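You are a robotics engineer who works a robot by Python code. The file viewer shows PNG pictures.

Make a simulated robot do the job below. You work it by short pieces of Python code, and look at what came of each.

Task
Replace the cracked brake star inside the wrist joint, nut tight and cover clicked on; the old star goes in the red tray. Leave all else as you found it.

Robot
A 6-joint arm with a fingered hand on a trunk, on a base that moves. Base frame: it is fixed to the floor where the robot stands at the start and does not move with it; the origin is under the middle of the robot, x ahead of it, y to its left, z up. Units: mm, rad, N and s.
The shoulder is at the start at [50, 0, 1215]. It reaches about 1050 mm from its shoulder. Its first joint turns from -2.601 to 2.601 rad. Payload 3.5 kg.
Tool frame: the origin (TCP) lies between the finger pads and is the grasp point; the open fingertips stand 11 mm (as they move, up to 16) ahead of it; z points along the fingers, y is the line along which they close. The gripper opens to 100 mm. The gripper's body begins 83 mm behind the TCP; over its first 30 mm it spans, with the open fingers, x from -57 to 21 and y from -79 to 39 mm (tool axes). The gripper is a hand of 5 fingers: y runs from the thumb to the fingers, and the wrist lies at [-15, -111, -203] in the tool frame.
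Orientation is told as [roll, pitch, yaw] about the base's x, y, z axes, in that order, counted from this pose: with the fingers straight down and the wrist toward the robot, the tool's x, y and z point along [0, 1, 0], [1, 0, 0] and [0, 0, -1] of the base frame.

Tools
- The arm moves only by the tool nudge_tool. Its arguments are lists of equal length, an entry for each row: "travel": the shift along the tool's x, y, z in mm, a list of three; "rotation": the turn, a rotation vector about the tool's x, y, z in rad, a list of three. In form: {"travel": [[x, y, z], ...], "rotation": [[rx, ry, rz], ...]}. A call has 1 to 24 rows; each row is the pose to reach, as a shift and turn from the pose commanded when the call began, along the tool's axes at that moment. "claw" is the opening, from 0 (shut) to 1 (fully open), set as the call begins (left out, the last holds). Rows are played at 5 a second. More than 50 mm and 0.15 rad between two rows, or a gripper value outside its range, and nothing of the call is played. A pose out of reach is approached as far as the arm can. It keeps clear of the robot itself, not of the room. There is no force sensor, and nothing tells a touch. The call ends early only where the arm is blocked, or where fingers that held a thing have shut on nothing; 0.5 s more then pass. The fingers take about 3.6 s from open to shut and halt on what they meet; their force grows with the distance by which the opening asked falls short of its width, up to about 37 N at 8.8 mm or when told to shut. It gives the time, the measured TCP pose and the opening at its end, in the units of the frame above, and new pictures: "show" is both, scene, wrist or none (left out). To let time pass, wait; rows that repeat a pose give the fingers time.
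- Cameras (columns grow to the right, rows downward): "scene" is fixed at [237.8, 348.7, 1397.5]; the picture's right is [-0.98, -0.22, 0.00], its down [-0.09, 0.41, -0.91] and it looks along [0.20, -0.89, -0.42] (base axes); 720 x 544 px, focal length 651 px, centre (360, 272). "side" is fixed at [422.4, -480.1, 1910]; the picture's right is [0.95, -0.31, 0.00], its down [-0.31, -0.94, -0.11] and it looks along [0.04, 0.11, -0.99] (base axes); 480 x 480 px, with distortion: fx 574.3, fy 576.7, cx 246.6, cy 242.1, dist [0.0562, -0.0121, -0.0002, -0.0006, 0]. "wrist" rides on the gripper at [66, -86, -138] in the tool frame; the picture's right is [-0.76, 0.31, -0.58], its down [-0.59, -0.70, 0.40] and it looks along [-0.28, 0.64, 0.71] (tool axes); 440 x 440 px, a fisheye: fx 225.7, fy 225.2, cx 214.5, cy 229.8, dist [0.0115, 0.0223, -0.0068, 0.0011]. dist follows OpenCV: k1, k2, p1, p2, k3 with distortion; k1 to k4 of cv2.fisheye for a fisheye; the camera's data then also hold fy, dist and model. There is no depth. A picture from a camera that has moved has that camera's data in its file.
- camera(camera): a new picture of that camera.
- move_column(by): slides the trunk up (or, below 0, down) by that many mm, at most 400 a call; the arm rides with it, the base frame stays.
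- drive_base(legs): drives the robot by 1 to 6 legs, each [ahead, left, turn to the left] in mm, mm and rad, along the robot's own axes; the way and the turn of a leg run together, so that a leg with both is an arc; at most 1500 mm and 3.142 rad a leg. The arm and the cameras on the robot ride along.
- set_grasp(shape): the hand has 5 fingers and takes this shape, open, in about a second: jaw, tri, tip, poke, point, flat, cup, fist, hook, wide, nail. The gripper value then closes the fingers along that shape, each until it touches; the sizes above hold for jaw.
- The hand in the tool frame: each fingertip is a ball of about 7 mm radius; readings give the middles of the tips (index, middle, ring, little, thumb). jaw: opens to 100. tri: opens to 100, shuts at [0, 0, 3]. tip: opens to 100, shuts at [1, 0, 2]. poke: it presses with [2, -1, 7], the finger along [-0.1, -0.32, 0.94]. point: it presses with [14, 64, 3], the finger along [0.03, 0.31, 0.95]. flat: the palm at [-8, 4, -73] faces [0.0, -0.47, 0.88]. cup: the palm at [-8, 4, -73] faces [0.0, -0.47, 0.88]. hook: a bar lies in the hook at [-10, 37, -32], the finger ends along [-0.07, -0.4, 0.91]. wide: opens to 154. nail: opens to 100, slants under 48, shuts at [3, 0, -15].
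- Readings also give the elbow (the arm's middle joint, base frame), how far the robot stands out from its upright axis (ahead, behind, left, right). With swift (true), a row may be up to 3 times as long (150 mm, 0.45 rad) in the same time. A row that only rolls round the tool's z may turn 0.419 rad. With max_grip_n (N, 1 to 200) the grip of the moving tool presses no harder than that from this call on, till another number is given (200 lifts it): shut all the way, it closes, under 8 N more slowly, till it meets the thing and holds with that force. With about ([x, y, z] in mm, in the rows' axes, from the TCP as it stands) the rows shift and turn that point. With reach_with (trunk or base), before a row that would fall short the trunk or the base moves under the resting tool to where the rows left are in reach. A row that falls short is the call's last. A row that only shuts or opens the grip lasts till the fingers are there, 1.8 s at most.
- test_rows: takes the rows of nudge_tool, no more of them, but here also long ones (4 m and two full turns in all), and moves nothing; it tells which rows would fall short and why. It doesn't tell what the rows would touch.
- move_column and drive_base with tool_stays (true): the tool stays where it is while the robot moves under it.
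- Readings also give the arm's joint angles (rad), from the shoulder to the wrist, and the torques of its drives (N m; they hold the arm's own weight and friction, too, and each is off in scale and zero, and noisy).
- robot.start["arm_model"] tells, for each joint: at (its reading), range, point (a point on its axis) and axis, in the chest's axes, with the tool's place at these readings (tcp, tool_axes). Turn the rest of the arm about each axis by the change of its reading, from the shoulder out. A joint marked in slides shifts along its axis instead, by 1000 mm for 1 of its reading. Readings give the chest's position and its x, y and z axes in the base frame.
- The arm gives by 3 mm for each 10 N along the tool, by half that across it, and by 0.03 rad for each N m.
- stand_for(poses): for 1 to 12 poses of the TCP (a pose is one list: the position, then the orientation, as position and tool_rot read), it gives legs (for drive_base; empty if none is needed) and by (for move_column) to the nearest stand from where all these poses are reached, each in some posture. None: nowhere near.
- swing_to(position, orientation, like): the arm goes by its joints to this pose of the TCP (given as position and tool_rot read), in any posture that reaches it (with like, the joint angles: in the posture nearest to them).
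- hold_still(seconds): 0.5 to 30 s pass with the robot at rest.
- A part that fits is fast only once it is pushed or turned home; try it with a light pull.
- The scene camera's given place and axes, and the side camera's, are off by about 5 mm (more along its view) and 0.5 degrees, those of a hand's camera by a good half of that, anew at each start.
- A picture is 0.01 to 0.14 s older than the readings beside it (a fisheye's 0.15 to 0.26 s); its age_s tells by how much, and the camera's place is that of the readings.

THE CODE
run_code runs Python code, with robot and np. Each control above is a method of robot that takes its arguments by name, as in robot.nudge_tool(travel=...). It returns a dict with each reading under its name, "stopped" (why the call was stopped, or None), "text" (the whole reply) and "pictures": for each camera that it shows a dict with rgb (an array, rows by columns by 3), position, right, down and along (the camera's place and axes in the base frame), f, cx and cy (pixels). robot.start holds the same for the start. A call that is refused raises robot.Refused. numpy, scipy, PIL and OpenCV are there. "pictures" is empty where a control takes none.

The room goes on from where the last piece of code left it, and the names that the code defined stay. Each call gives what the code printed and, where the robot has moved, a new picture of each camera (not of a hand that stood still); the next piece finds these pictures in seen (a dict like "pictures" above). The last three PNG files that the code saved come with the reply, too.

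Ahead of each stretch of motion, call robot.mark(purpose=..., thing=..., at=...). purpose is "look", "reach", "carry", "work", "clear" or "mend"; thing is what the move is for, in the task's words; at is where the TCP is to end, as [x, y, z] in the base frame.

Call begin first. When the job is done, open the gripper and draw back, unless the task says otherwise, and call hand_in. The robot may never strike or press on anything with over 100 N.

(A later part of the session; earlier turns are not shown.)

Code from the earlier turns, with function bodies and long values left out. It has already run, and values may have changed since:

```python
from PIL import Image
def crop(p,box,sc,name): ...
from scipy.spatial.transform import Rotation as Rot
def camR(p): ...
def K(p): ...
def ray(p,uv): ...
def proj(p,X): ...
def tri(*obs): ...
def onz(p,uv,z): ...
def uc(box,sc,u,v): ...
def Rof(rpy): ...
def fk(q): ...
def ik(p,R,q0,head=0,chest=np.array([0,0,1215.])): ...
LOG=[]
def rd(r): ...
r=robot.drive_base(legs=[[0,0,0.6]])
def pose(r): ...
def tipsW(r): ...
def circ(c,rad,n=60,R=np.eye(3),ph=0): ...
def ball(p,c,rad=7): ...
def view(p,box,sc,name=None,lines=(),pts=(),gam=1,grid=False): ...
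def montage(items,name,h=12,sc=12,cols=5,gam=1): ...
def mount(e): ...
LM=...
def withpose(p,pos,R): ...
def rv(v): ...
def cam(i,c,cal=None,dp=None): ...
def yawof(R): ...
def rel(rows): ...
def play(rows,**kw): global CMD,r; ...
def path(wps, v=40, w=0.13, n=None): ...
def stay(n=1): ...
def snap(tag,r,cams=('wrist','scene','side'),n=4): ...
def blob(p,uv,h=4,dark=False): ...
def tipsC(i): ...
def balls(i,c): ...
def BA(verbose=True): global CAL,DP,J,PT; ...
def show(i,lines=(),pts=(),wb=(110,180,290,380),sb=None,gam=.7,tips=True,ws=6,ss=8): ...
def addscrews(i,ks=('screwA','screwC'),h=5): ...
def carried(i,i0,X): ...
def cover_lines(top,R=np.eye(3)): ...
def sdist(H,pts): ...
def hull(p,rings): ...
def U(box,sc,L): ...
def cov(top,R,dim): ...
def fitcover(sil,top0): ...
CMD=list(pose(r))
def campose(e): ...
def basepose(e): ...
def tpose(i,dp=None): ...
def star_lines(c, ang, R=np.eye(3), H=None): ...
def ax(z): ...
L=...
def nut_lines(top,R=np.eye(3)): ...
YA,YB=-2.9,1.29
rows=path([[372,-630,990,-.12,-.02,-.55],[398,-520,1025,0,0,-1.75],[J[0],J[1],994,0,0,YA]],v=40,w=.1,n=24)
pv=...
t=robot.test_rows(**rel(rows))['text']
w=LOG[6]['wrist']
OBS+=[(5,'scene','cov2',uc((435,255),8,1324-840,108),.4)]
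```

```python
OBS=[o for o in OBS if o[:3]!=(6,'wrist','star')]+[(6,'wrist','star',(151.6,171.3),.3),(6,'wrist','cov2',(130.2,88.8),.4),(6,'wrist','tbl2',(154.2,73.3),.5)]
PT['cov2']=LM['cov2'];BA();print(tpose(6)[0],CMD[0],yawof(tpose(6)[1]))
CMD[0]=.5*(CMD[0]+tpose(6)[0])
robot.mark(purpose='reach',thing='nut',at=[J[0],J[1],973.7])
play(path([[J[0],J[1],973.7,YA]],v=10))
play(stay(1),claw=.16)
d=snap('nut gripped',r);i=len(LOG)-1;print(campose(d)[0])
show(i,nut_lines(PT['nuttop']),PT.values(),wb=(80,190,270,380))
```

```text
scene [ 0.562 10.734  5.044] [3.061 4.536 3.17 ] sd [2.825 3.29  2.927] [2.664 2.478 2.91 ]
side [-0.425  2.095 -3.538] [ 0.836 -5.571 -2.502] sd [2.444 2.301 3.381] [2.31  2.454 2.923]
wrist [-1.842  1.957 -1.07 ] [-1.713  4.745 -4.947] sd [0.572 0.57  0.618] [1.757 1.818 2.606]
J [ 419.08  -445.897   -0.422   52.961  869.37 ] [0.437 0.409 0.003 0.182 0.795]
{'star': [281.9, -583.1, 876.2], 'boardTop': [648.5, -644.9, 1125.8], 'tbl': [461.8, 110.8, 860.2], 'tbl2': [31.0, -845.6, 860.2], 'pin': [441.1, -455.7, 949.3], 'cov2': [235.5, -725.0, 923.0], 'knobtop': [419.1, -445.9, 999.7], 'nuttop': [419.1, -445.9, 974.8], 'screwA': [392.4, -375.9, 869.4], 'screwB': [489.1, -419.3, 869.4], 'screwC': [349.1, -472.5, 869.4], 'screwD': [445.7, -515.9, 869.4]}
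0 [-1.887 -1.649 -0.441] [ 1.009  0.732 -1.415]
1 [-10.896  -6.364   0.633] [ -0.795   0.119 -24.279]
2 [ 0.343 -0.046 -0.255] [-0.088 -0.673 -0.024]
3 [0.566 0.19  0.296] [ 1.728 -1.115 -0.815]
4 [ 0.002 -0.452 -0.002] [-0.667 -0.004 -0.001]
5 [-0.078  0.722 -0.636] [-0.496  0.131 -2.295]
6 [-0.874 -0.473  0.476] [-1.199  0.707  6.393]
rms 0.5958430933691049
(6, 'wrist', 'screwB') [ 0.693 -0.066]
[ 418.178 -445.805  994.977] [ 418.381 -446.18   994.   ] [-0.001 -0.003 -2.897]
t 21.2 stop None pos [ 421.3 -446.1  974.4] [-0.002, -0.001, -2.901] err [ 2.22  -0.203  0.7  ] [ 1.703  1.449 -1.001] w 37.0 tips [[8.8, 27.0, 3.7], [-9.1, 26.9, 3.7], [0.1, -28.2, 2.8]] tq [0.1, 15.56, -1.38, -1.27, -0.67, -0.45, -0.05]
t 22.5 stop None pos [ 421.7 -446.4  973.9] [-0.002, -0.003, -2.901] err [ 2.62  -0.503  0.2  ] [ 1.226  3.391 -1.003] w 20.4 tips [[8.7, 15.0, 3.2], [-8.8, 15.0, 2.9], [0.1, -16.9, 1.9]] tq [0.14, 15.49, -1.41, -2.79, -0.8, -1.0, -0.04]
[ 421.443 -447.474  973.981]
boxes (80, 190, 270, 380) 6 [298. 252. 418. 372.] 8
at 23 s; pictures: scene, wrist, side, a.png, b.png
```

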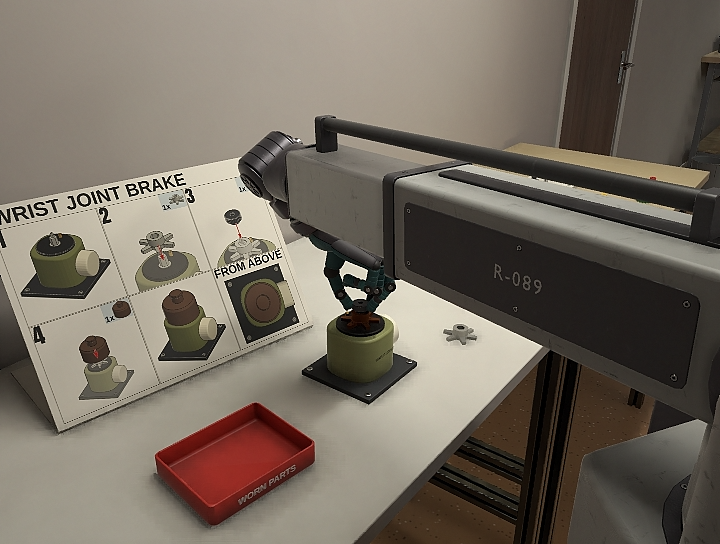

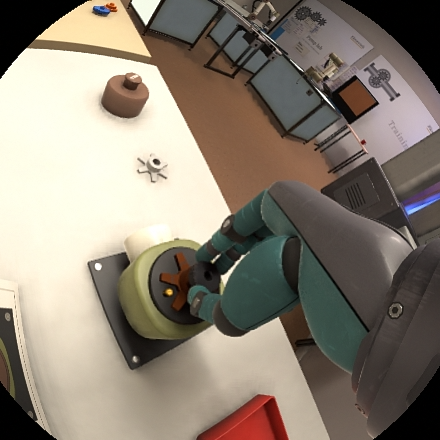

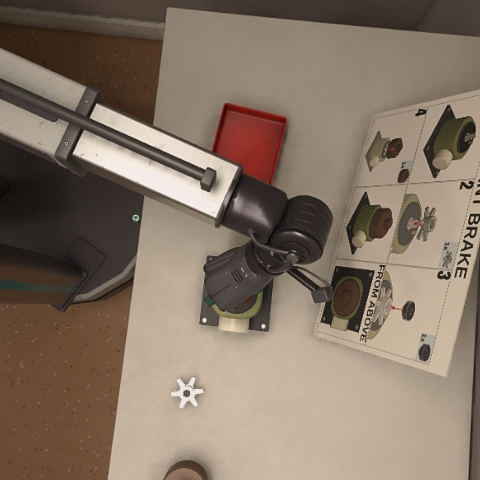

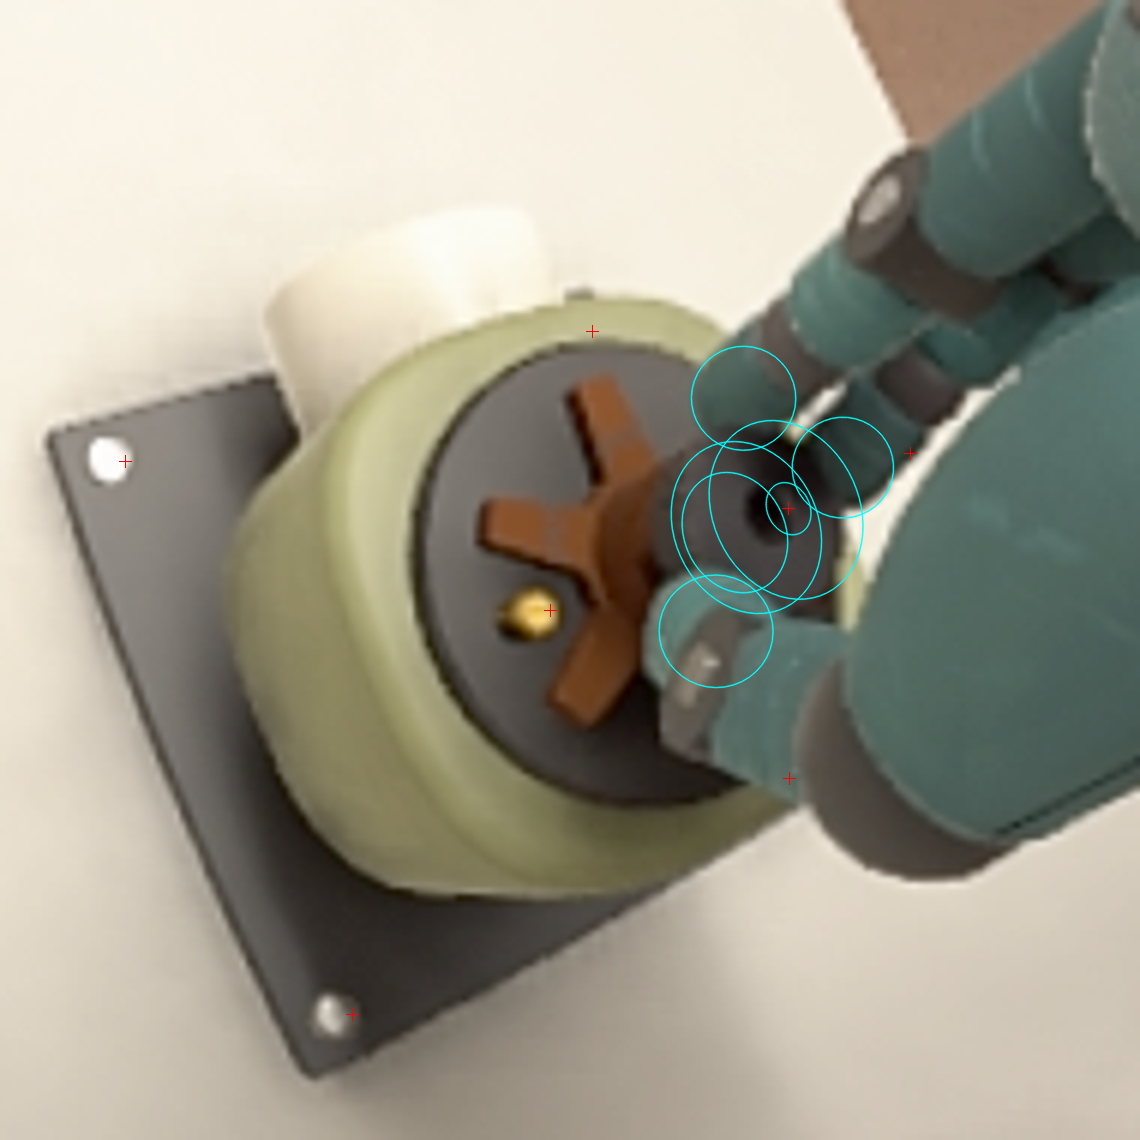

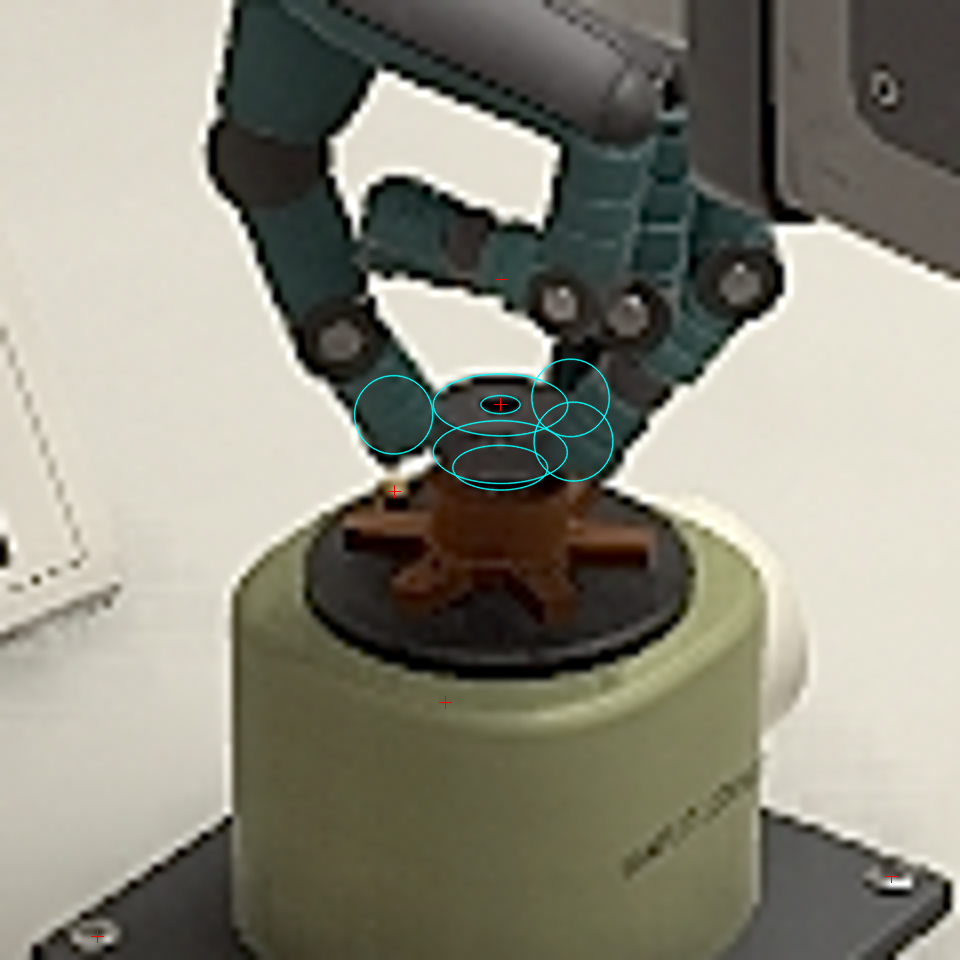

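```python
def addpt(i,k,h,dark,s=.5,off=(0,0)):
    u=proj(cam(i,'wrist'),PT[k])[0];b=blob(LOG[i]['wrist'],u+off,h,dark);print(i,k,b,b-u);OBS.append((i,'wrist',k,b,s))
addscrews(7,('screwD','screwB'),6);addpt(7,'pin',5,False,off=(-3,0));addpt(7,'nuttop',6,True,off=(-3,0));addpt(7,'star',5,True,.3,off=(-1,0))
SP=1.3;SR=.0025
BA();print(tpose(7)[0],CMD[0],yawof(tpose(7)[1]))
for n in (2,3,4,5,6,7): print(n,tpose(n)[0],yawof(tpose(n)[1]),LOG[n].get('cmd',[0])[0])
```

```text
7 screwD [ 97.733 266.076] [-2.596 -0.239]
7 screwB [134.422 358.847] [-3.675  0.403]
7 pin [168.959 291.534] [-2.273  0.285]
7 nuttop [208.275 273.12 ] [-2.611 -1.058]
7 star [156.124 161.504] [-1.852 -0.843]
scene [1.29  9.101 4.322] [2.942 4.107 2.893] sd [2.95  3.993 3.138] [2.679 2.491 3.05 ]
side [-0.19   2.084 -5.538] [ 0.361 -5.736 -3.54 ] sd [2.449 2.312 4.158] [2.311 2.453 3.186]
wrist [-2.088  2.168 -0.51 ] [-2.261  4.423 -4.145] sd [0.599 0.656 0.725] [1.806 1.86  2.842]
J [ 419.533 -446.492   -0.424   52.816  869.468] [0.592 0.593 0.003 0.237 1.016]
{'star': [282.6, -583.2, 876.6], 'boardTop': [648.3, -645.1, 1125.7], 'tbl': [462.7, 108.9, 860.4], 'tbl2': [32.0, -845.4, 860.4], 'pin': [441.4, -456.0, 949.5], 'cov2': [236.2, -725.1, 923.1], 'knobtop': [419.5, -446.5, 999.6], 'nuttop': [419.5, -446.5, 975.2], 'screwA': [393.1, -376.6, 869.5], 'screwB': [489.4, -420.1, 869.5], 'screwC': [349.7, -472.9, 869.5], 'screwD': [446.0, -516.4, 869.5]}
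0 [-0.856 -1.323 -0.433] [ 0.913  0.864 -1.399]
1 [-10.573  -6.65    0.643] [ -0.882   0.174 -24.425]
2 [ 0.707 -0.449 -0.33 ] [ 0.055 -0.641 -0.246]
3 [ 0.872 -0.174  0.53 ] [ 2.243 -1.365 -1.221]
4 [ 0.249 -0.843 -0.105] [-0.525 -0.208 -0.29 ]
5 [ 0.186  1.028 -0.678] [-0.139 -0.287 -2.68 ]
6 [-0.519 -1.137  0.608] [-2.076  0.012  7.616]
7 [-1.678  1.397 -0.384] [0.941 1.538 0.673]
rms 0.6136009543409481
(7, 'wrist', 'screwB') [ 0.673 -0.075]
[ 419.894 -445.54   973.556] [ 419.08  -445.897  973.7  ] [-0.003 -0.004 -2.9  ]
2 [ 423.933 -437.298 1023.181] [ 0.001 -0.005  0.203] 0
3 [ 419.068 -445.272  993.044] [0.004 0.002 0.198] [ 419.1 -446.   993.5]
4 [ 419.489 -446.693 1053.151] [0.004 0.005 0.196] [ 419.1 -446.  1053.5]
5 [ 365.885 -666.701  911.884] [-0.217 -0.042  0.196] [ 365.4 -667.8  912.7]
6 [ 418.534 -446.469  995.109] [ 0.    -0.003 -2.895] [ 418.28  -445.993  994.488]
7 [ 419.894 -445.54   973.556] [-0.003 -0.004 -2.9  ] [ 419.08  -445.897  973.7  ]
at 23 s; pictures: none, as the robot has not moved
```

```python
AXY=np.array([419.2,-446.2])
def turn(y0,y1,z0,z1,step=.25,xy=None):
    xy=AXY if xy is None else xy
    n=int(np.ceil(abs(y1-y0)/step))+1;st=np.ones(n);st[0]=st[-1]=.5;s=np.cumsum(st)/st.sum()
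    return [(np.r_[xy,z0+(z1-z0)*a],Rof([0,0,y0+(y1-y0)*a])) for a in s]
robot.mark(purpose='work',thing='nut',at=[*AXY,975])
try: play(turn(YA,YB,973.7,975.0))
except robot.Refused as ex: print(ex)
else:
    d=snap('turn1',r);i=len(LOG)-1;print(campose(d)[0])
    show(i,nut_lines(PT['nuttop']),PT.values(),wb=(80,190,270,380))
```

```text
t 26.7 stop None pos [ 416.7 -442.8  976.9] [0.001, 0.0, 1.289] err [-2.5  3.4  1.9] [ 0.278  0.961 -1.   ] w 12.2 tips [[8.6, 11.6, 3.2], [-8.9, 14.4, 3.8], [11.4, -0.8, -3.0]] tq [-1.04, 15.9, -1.06, 12.96, 0.77, 3.42, -0.63]
[ 417.042 -443.778  977.751]
boxes (80, 190, 270, 380) 6 [301. 252. 421. 372.] 8
at 27 s; pictures: scene, wrist, side, a.png, b.png
```

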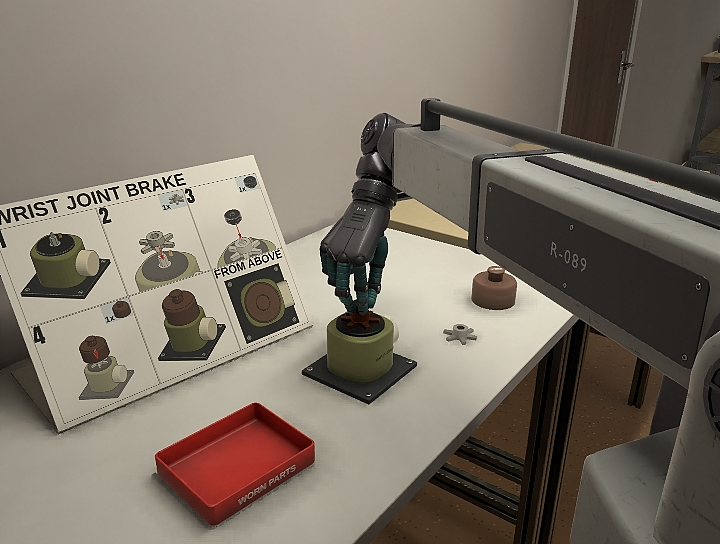

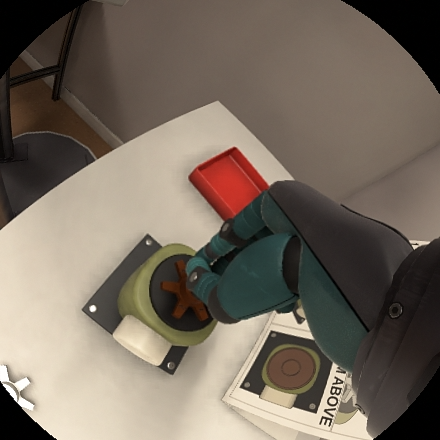

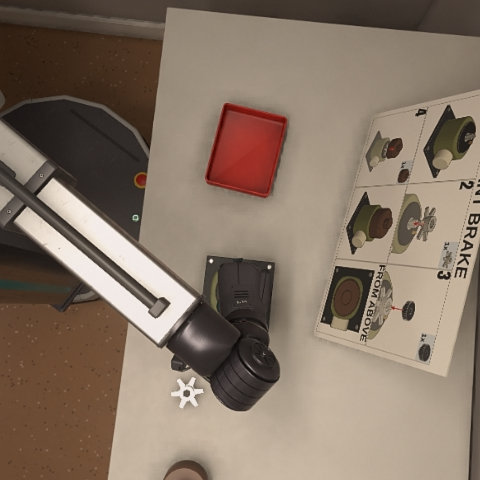

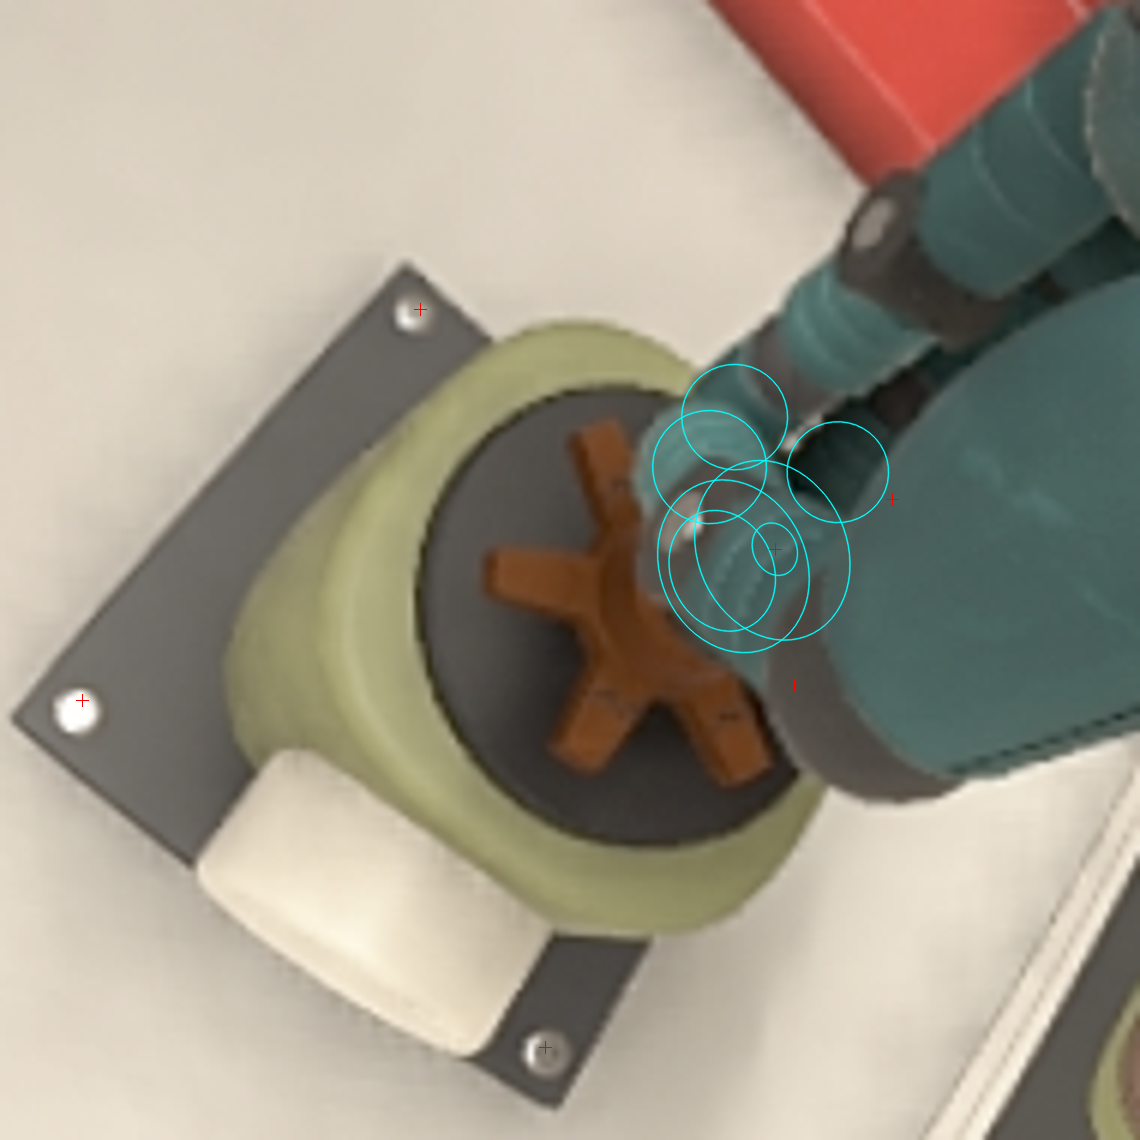

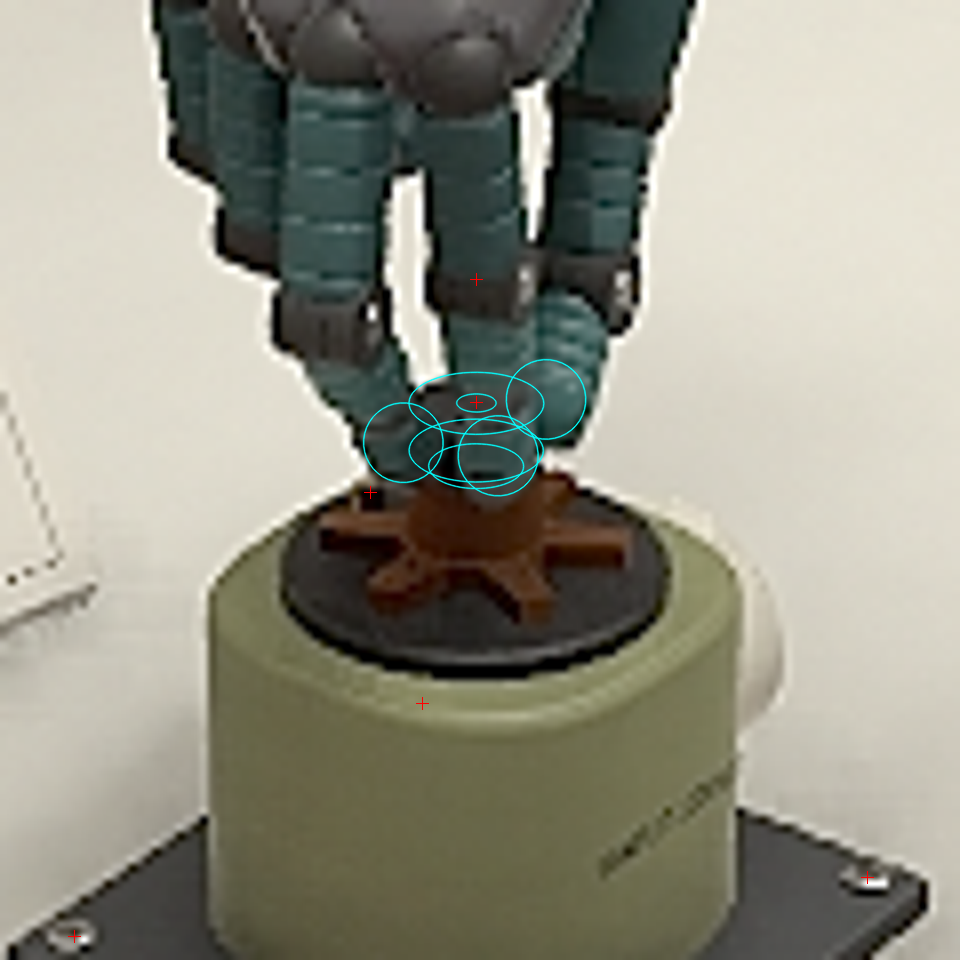

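```python
addscrews(8,('screwA','screwC','screwD'),6)
robot.mark(purpose='clear',thing='nut',at=[*AXY,975])
play(stay(1),claw=.40)
d=snap('open1',r,n=8);i=len(LOG)-1;print(campose(d)[0])
addscrews(i,('screwA','screwC','screwD'),6);BA(False)
for n in (8,9): print(n,tpose(n)[0],yawof(tpose(n)[1]),LOG[n].get('cmd',[0])[0])
print(J)
show(i,nut_lines(PT['nuttop'])+star_lines(ax(962),np.radians(6))[3:4],PT.values(),wb=(150,225,250,325),ws=11,sb=(325,280,395,345),ss=14,gam=.5)
```

```text
8 screwA [150.493 239.445] [ 0.984 -1.618]
8 screwC [ 92.293 308.081] [-0.902  1.892]
8 screwD [169.243 364.985] [-1.008  1.009]
t 28.0 stop None pos [ 422.4 -445.5  975.3] [-0.001, 0.002, 1.29] err [3.2 0.7 0.3] [-2.199 -0.407  0.001] w 42.2 tips [[9.0, 26.8, 4.0], [-9.3, 26.5, 3.9], [-0.1, -30.3, 3.0]] tq [0.01, 16.7, -0.8, -1.28, 0.59, -0.63, -0.01]
[ 420.267 -446.482  975.716]
9 screwA [146.93  237.241] [-0.51   0.078]
9 screwC [ 89.874 301.867] [-0.007  0.1  ]
9 screwD [167.409 361.3  ] [0.118 0.102]
8 [ 417.444 -442.091  975.282] [0.001 0.002 1.289] [ 419.2 -446.2  975. ]
9 [ 421.272 -446.208  975.864] [0.002 0.001 1.29 ] [ 419.2 -446.2  975. ]
[ 419.451 -446.713   -0.424   52.808  869.684]
boxes (150, 225, 250, 325) 11 [325 280 395 345] 14
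at 28 s; pictures: scene, wrist, side, a.png, b.png
```

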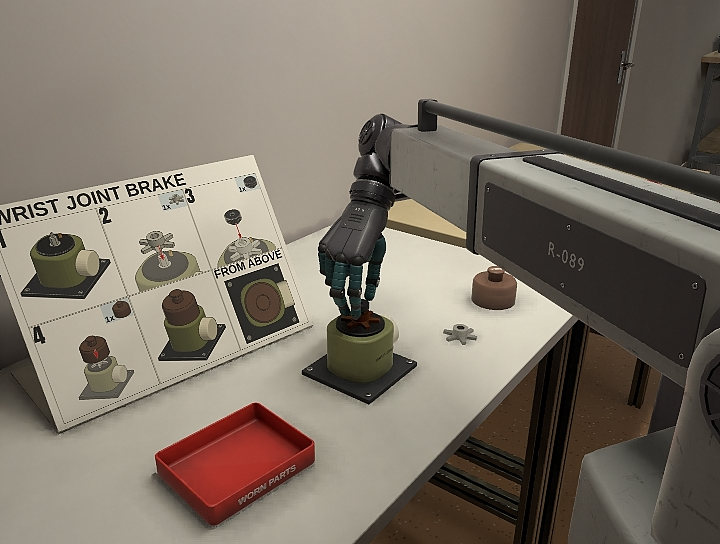

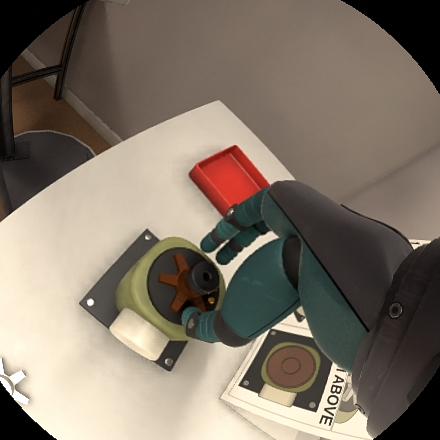

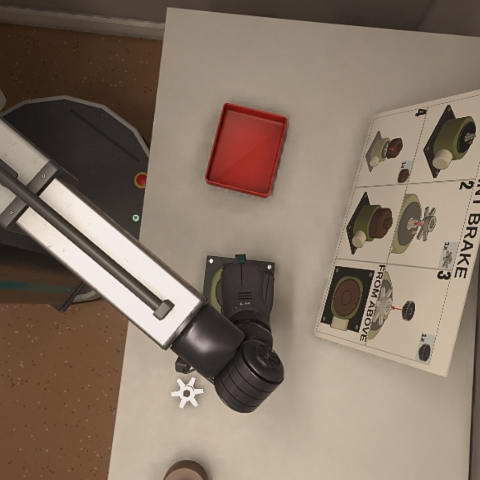

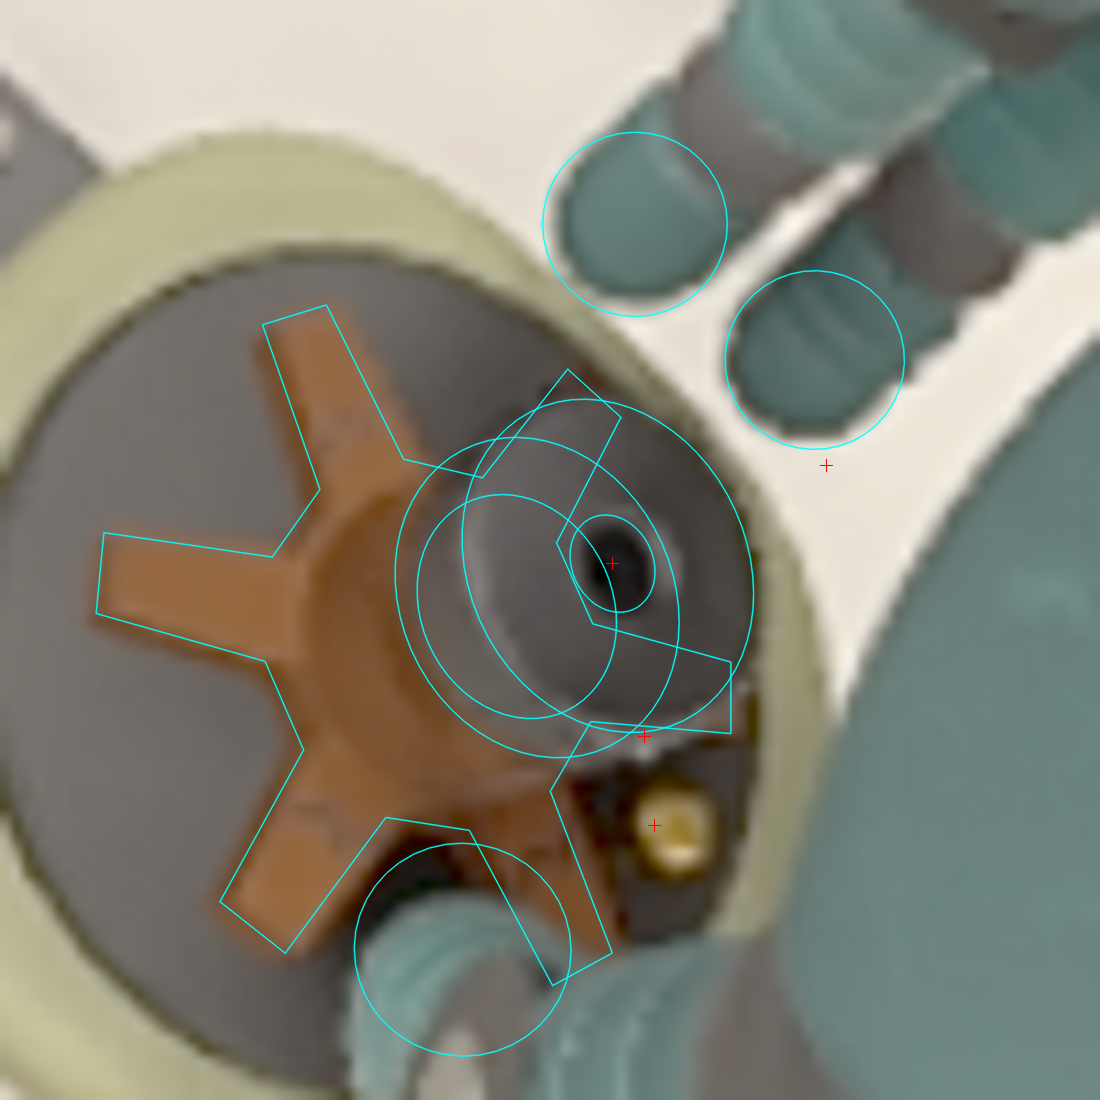

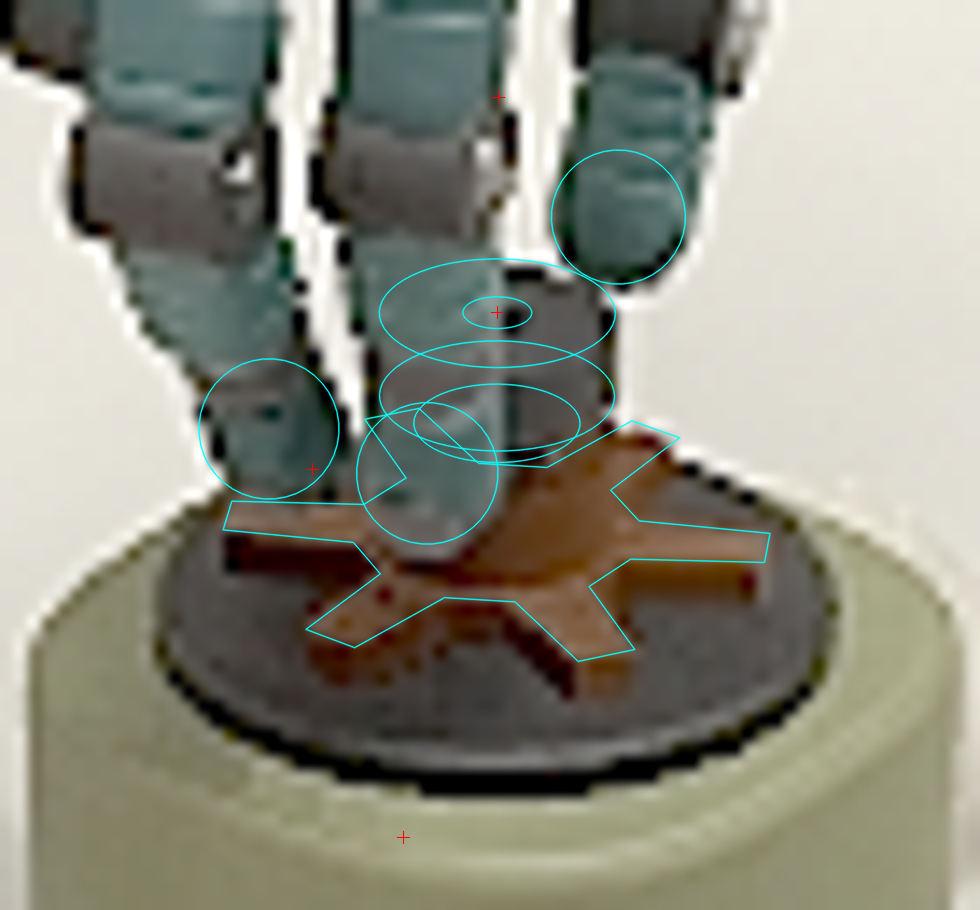

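```python
def nn(p,box,sc,gam=.5):
    a=(255*(p['rgb']/255.)**gam).astype(np.uint8)[box[1]:box[3],box[0]:box[2]];return np.kron(a,np.ones((sc,sc,1),np.uint8))
Image.fromarray(np.hstack([nn(LOG[n]['scene'],(348,294,374,322),18) for n in (5,7,9)])).save('a.png')
for n in (5,6,9): print(n);print(LOG[n]['scene']['rgb'][297:305,359:372].mean(2).astype(int))
def stretch(p,box,sc,lo,hi):
    q=dict(p);q['rgb']=np.clip((p['rgb'].astype(float)-lo)*255/(hi-lo),0,255).astype(np.uint8);return view(q,box,sc)
Image.fromarray(np.hstack([stretch(LOG[6]['wrist'],(168,258,218,308),14,0,90),stretch(LOG[9]['wrist'],(178,252,228,302),14,0,90)])).save('b.png')
```

```text
5
[[213 211 209 210 206 203 202 204 204 205 205 204 205]
 [225 223 225 220 250 234 216 205 204 204 205 204 204]
 [ 13  14  12  11   3  89 235 247 223 208 203 205 205]
 [ 51  50  51  53  46  33  18   2 196 238 212 206 206]
 [ 91  80  51  56  60  54  53  44  14 128 238 211 204]
 [  0   0   0   1  59  55  55  55  47   6 177 217 208]
 [ 14  19  14  43  61  55  56  56  55  19 190 221 207]
 [ 61  62  62  58  54  55  55  56  58   9 195 220 206]]
6
[[216 217 215 214 211 208 207 207 209 208 208 208 207]
 [233 232 232 228 252 242 221 213 208 206 208 207 208]
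 [  4   3   3   2   0  88 244 251 228 211 208 210 209]
 [ 42  45  45  43  35  21   5   0 204 243 215 208 210]
 [ 54  44  35  48  48  43  43  30   2 130 242 211 208]
 [  0   0   0   0  52  44  44  43  33   1 182 221 209]
 [ 10  14  12  36  50  43  45  44  42   3 197 223 209]
 [ 53  54  52  49  46  44  47  47  43   4 201 225 211]]
9
[[ 29 119 239 195 216 143   0  17  20  22  26  26  32]
 [ 62  48 244 214 247 255   0   6  15  17  20  26  20]
 [ 54  74   0   0   0 125 158   8   7   4   4   1   0]
 [ 40  88  16  25  20   9  14  27  10  60   0  71  65]
 [ 79  85  42  35  30  28  28  29  14 152 255 228 210]
 [ 54  68   0   7  30  29  30  29  21   0 162 196 184]
 [ 47  60   0  20  32  30  30  30  27   0 172 197 183]
 [ 62  65  32  32  31  30  29  30  28   3 178 197 185]]
at 28 s; pictures: a.png, b.png
```

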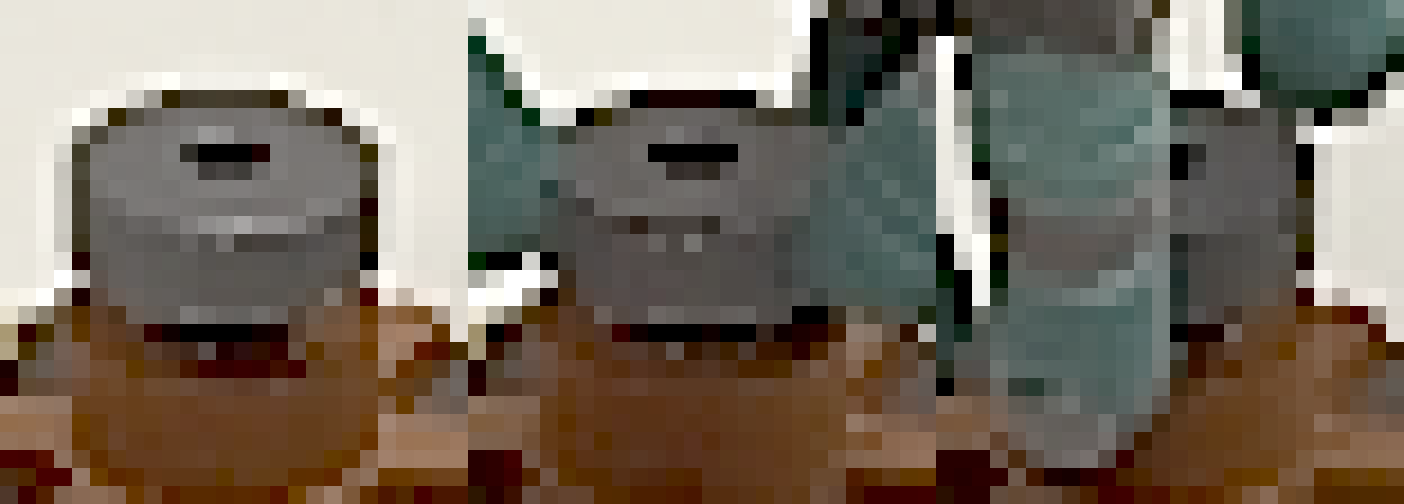

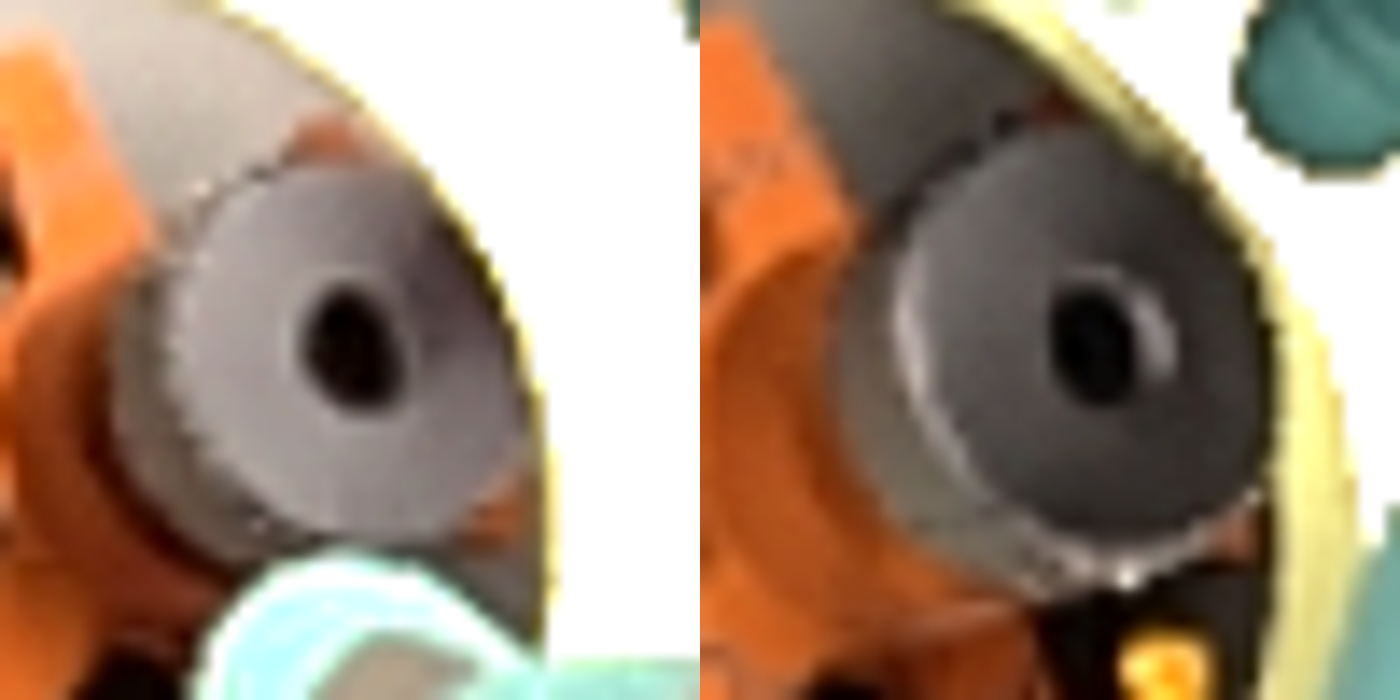

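```python
import math
def sim(F,cx=0,cy=0,mu=1,kx=1.1,ky=1.2,ka=4.5,sgn=1,tmax=1.6,xs=(8.8,-8.8),tq=9,push=0,R=12,r=5.8,verbose=False):
    # tool frame; the nut turns by sgn*th relative to the hand (sgn=1: unscrewing). push: mm of hand shift along +x per rad
    rho=R+r;n=len(xs)
    X=[[x,cy+math.sqrt(max(rho*rho-(x-cx)**2,1))] for x in xs]+[[0,cy-math.sqrt(rho*rho-cx*cx)]]
    X0=[list(a) for a in X];kk=[(25,ky)]*n+[(kx,ky)];ff=[-F/n]*n+[F];s=[0]*(n+1);c=[cx,cy];out=[];N=6000;th=0;kn=25;kt=25;eta=.012;nutrot=0;T=0
    for it in range(N+1000):
        dth=tmax/N if it>=1000 else 0;th+=dth
        ex=abs(T)-tq;dn=(math.copysign(ex,T)*.05 if ex>0 else 0);nutrot+=dn
        fc=[ka*(cx-push*th-c[0]),ka*(cy-c[1])];T=0;D=[];NN=[]
        for j in range(n+1):
            dx,dy=X[j][0]-c[0],X[j][1]-c[1];L=math.hypot(dx,dy);nx,ny=dx/L,dy/L;tx,ty=-ny,nx
            Nn=max(0,kn*(rho-L));ft=max(-mu*Nn,min(mu*Nn,kt*s[j]));s[j]=ft/kt
            fx,fy=Nn*nx+ft*tx,Nn*ny+ft*ty;fc[0]-=fx;fc[1]-=fy;T+=ft*R/1000;NN.append(Nn)
            D.append((eta*(fx+kk[j][0]*(X0[j][0]-X[j][0])),eta*(fy+kk[j][1]*(X0[j][1]-X[j][1])+ff[j]*min(1,it/500)),tx,ty))
        dc=(eta*fc[0],eta*fc[1]);c[0]+=dc[0];c[1]+=dc[1]
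        for j,(a,b,tx,ty) in enumerate(D):
            X[j][0]+=a;X[j][1]+=b;s[j]+=(sgn*dth-dn)*R-((a-dc[0])*tx+(b-dc[1])*ty)
        if it>=1000 and it%300==100: out.append([th,sgn*T,c[0],c[1],*X[-1],X[0][1],X[n-1][1],sgn*nutrot])
    o=np.array(out)
    if verbose: print(o)
    k=o[:,1].argmax();return o[k]
sim(19,tmax=4,verbose=True)
for mu in (.6,1):
  for F,cx,xs,push in [(19,0,(8.8,-8.8),0),(37,0,(8.8,-8.8),0),(37,3,(8.8,-8.8),0),(37,5,(8.8,-8.8),0),(37,3,(8.8,-8.8),8),(37,5,(8.8,-8.8),15),(37,0,(1,),0),(37,4,(1,),10),(37,0,(6,-11),0),(37,3,(6,-11),10)]:
    print(mu,F,cx,xs,push,sim(F,cx,mu=mu,xs=xs,push=push))
```

```text
[[  0.001   0.      0.      0.      0.    -17.075  15.11   15.11    0.   ]
 [  0.201   0.148   1.412   0.053   3.707 -16.861  15.976  13.881   0.   ]
 [  0.401   0.24    2.621   0.141   7.208 -16.281  16.545  12.413   0.   ]
 [  0.601   0.31    3.677   0.239  10.474 -15.368  16.976  10.705   0.   ]
 [  0.801   0.352   4.553   0.342  13.434 -14.142  17.295   8.775   0.   ]
 [  1.001   0.369   5.22    0.443  16.019 -12.627  17.525   6.647   0.   ]
 [  1.201   0.36    5.653   0.538  18.162 -10.856  17.686   4.358   0.   ]
 [  1.401   0.33    5.827   0.619  19.806  -8.868  17.789   1.952   0.   ]
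 [  1.601   0.286   5.732   0.682  20.906  -6.704  17.838  -0.511   0.   ]
 [  1.801   0.236   5.363   0.726  21.433  -4.411  17.825  -2.968   0.   ]
 [  2.001   0.189   4.731   0.75   21.379  -2.035  17.731  -5.352   0.   ]
 [  2.201   0.154   3.857   0.757  20.753   0.375  17.531  -7.598   0.   ]
 [  2.401   0.138   2.769   0.752  19.578   2.775  17.196  -9.649   0.   ]
 [  2.601   0.144   1.503   0.742  17.893   5.122  16.693 -11.457   0.   ]
 [  2.801   0.173   0.093   0.736  15.744   7.377  15.99  -12.983   0.   ]
 [  3.001   0.223  -1.427   0.745  13.181   9.507  15.051 -14.197   0.   ]
 [  3.201   0.292  -3.02    0.782  10.261  11.484  13.832 -15.072   0.   ]
 [  3.401   0.376  -4.652   0.861   7.047  13.287  12.273 -15.584   0.   ]
 [  3.601   0.44   -5.93    0.9     3.926  14.808  10.658 -15.772   0.   ]
 [  3.801   0.427  -5.242   0.547   2.499  15.677  11.235 -16.041   0.   ]]
0.6 19 0 (8.8, -8.8) 0 [  0.96    0.323   4.918   0.438  15.367 -12.931  17.406   7.055   0.   ]
0.6 37 0 (8.8, -8.8) 0 [  0.72    0.145   4.229   0.288  12.629 -13.806  16.809   9.086   0.   ]
0.6 37 3 (8.8, -8.8) 0 [  0.56    0.126   6.175   0.754   9.969 -15.17   17.671   7.339   0.   ]
0.6 37 5 (8.8, -8.8) 0 [  0.32    0.185   8.058   1.439   6.813 -14.97   18.447   3.035   0.   ]
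0.6 37 3 (8.8, -8.8) 8 [  0.56    0.18    4.972   0.787   8.822 -15.137  17.511   7.347   0.   ]
0.6 37 5 (8.8, -8.8) 15 [  0.32    0.178   6.007   0.811   4.868 -15.563  17.726   6.44    0.   ]
0.6 37 0 (1,) 0 [  0.88    0.281   6.927  -0.104  16.885 -13.072  13.432  13.432   0.   ]
0.6 37 4 (1,) 10 [  0.88    0.437   8.151   0.745  14.735 -14.191  11.641  11.641   0.   ]
0.6 37 0 (6, -11) 0 [  0.64    0.072   3.596   0.547  11.142 -14.036  17.493   7.484   0.   ]
0.6 37 3 (6, -11) 10 [  0.32    0.107   4.507   0.795   5.407 -15.585  17.831   5.847   0.   ]
1 19 0 (8.8, -8.8) 0 [  1.04    0.357   5.348   0.456  16.517 -12.291  17.561   6.189   0.   ]
1 37 0 (8.8, -8.8) 0 [  0.8     0.193   4.942   0.29   14.163 -13.277  17.071   8.287   0.   ]
1 37 3 (8.8, -8.8) 0 [  0.72    0.183   6.801   0.793  12.487 -14.543  17.808   6.423   0.   ]
1 37 5 (8.8, -8.8) 0 [  0.48    0.332   8.057   2.464   8.826 -13.973  19.419  -2.778   0.   ]
1 37 3 (8.8, -8.8) 8 [  0.64    0.234   5.176   0.75    9.985 -14.906  17.601   7.161   0.   ]
1 37 5 (8.8, -8.8) 15 [  0.48    0.241   5.801   0.897   6.676 -15.466  17.849   5.888   0.   ]
1 37 0 (1,) 0 [  0.88    0.281   6.927  -0.104  16.885 -13.072  13.432  13.432   0.   ]
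1 37 4 (1,) 10 [  0.88    0.437   8.151   0.745  14.735 -14.191  11.641  11.641   0.   ]
1 37 0 (6, -11) 0 [  0.8     0.132   4.349   0.57   13.592 -13.013  17.603   6.258   0.   ]
1 37 3 (6, -11) 10 [  0.48    0.173   4.493   0.815   7.384 -15.321  17.872   5.457   0.   ]
at 28 s; pictures: none, as the robot has not moved
```

```python
robot.mark(purpose='reach',thing='nut',at=[*AXY,973])
play(turn(YB,YA,975,973,step=.36))
d=snap('back1',r,n=8);i=len(LOG)-1;print(campose(d)[0])
addscrews(i,('screwD','screwB'),6);addpt(i,'pin',5,False);addpt(i,'star',5,True,.3);BA(False)
print(tpose(i)[0],yawof(tpose(i)[1]),J)
u=proj(cam(i,'wrist'),PT['nuttop'])[0];print(blob(d['wrist'],u,6,True)-u,proj(cam(i,'wrist'),PT['nuttop']+[0,0,1])[0]-u)
Image.fromarray(np.hstack([nn(LOG[n]['scene'],(348,294,374,322),18) for n in (6,7,i)])).save('a.png')
for n in (6,i): print(n);print(LOG[n]['scene']['rgb'][298:305,350:372].mean(2).astype(int))
Image.fromarray(np.hstack([stretch(LOG[7]['wrist'],(180,250,230,300),14,0,90),stretch(LOG[i]['wrist'],(180,250,230,300),14,0,90)])).save('b.png')
```

```text
t 31.0 stop None pos [ 419.9 -446.2  972. ] [0.005, 0.006, -2.902] err [ 0.7  0.  -1. ] [-3.426 -7.019 -2.015] w 41.1 tips [[9.0, 26.8, 4.0], [-9.3, 26.5, 3.9], [-0.6, -28.4, 2.9]] tq [0.48, 15.1, -1.36, -2.04, -0.58, -0.44, -0.02]
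[ 420.312 -446.944  973.367]
10 screwD [ 94.006 263.673] [-5.113 -2.208]
10 screwB [138.803 365.047] [1.88  6.399]
10 pin [167.865 287.417] [-2.046 -4.061]
10 star [157.476 163.846] [-0.239  2.788]
[ 418.936 -445.175  969.319] [ 0.01  -0.005 -2.898] [ 419.784 -446.836   -0.423   52.927  870.101]
[-1.429  1.965] [ 0.751 -0.363]
6
[[208 209 209 212 217 230 244 253 227 233 232 232 228 252 242 221 213 208 206 208 207 208]
 [209 211 216 238 229 168  95   0   3   4   3   3   2   0  88 244 251 228 211 208 210 209]
 [211 222 252 152   0  12  26  40  44  42  45  45  43  35  21   5   0 204 243 215 208 210]
 [217 212  69   8  36  43  44  49  45  54  44  35  48  48  43  43  30   2 130 242 211 208]
 [225 178   4  41  48  46  47  54   0   0   0   0   0  52  44  44  43  33   1 182 221 209]
 [229 150  11  46  46  45  45  50  47  10  14  12  36  50  43  45  44  42   3 197 223 209]
 [231 158   6  43  50  47  46  47  48  53  54  52  49  46  44  47  47  43   4 201 225 211]]
10
[[208 209 210 210 219 230 245 254 229 232 232 234 227 253 243 222 211 209 207 207 208 208]
 [209 208 215 238 229 170  95   0   2   4   1   1   2   0  88 244 252 229 212 208 208 209]
 [211 221 252 152   0   9  25  38  44  40  41  43  41  33  21   4   0 204 245 215 208 208]
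 [215 212  66   6  35  40  43  47  43  55  44  36  45  47  43  39  29   1 127 245 211 207]
 [223 179   1  39  45  44  44  51   0   0   0   0   1  49  42  42  40  28   0 180 219 209]
 [231 149   6  45  43  43  44  47  45  12  13   8  32  47  41  41  41  39   4 197 223 209]
 [229 156   1  40  46  45  42  44  47  51  52  51  45  43  42  43  44  44   2 200 224 210]]
at 31 s; pictures: scene, wrist, side, a.png, b.png
```

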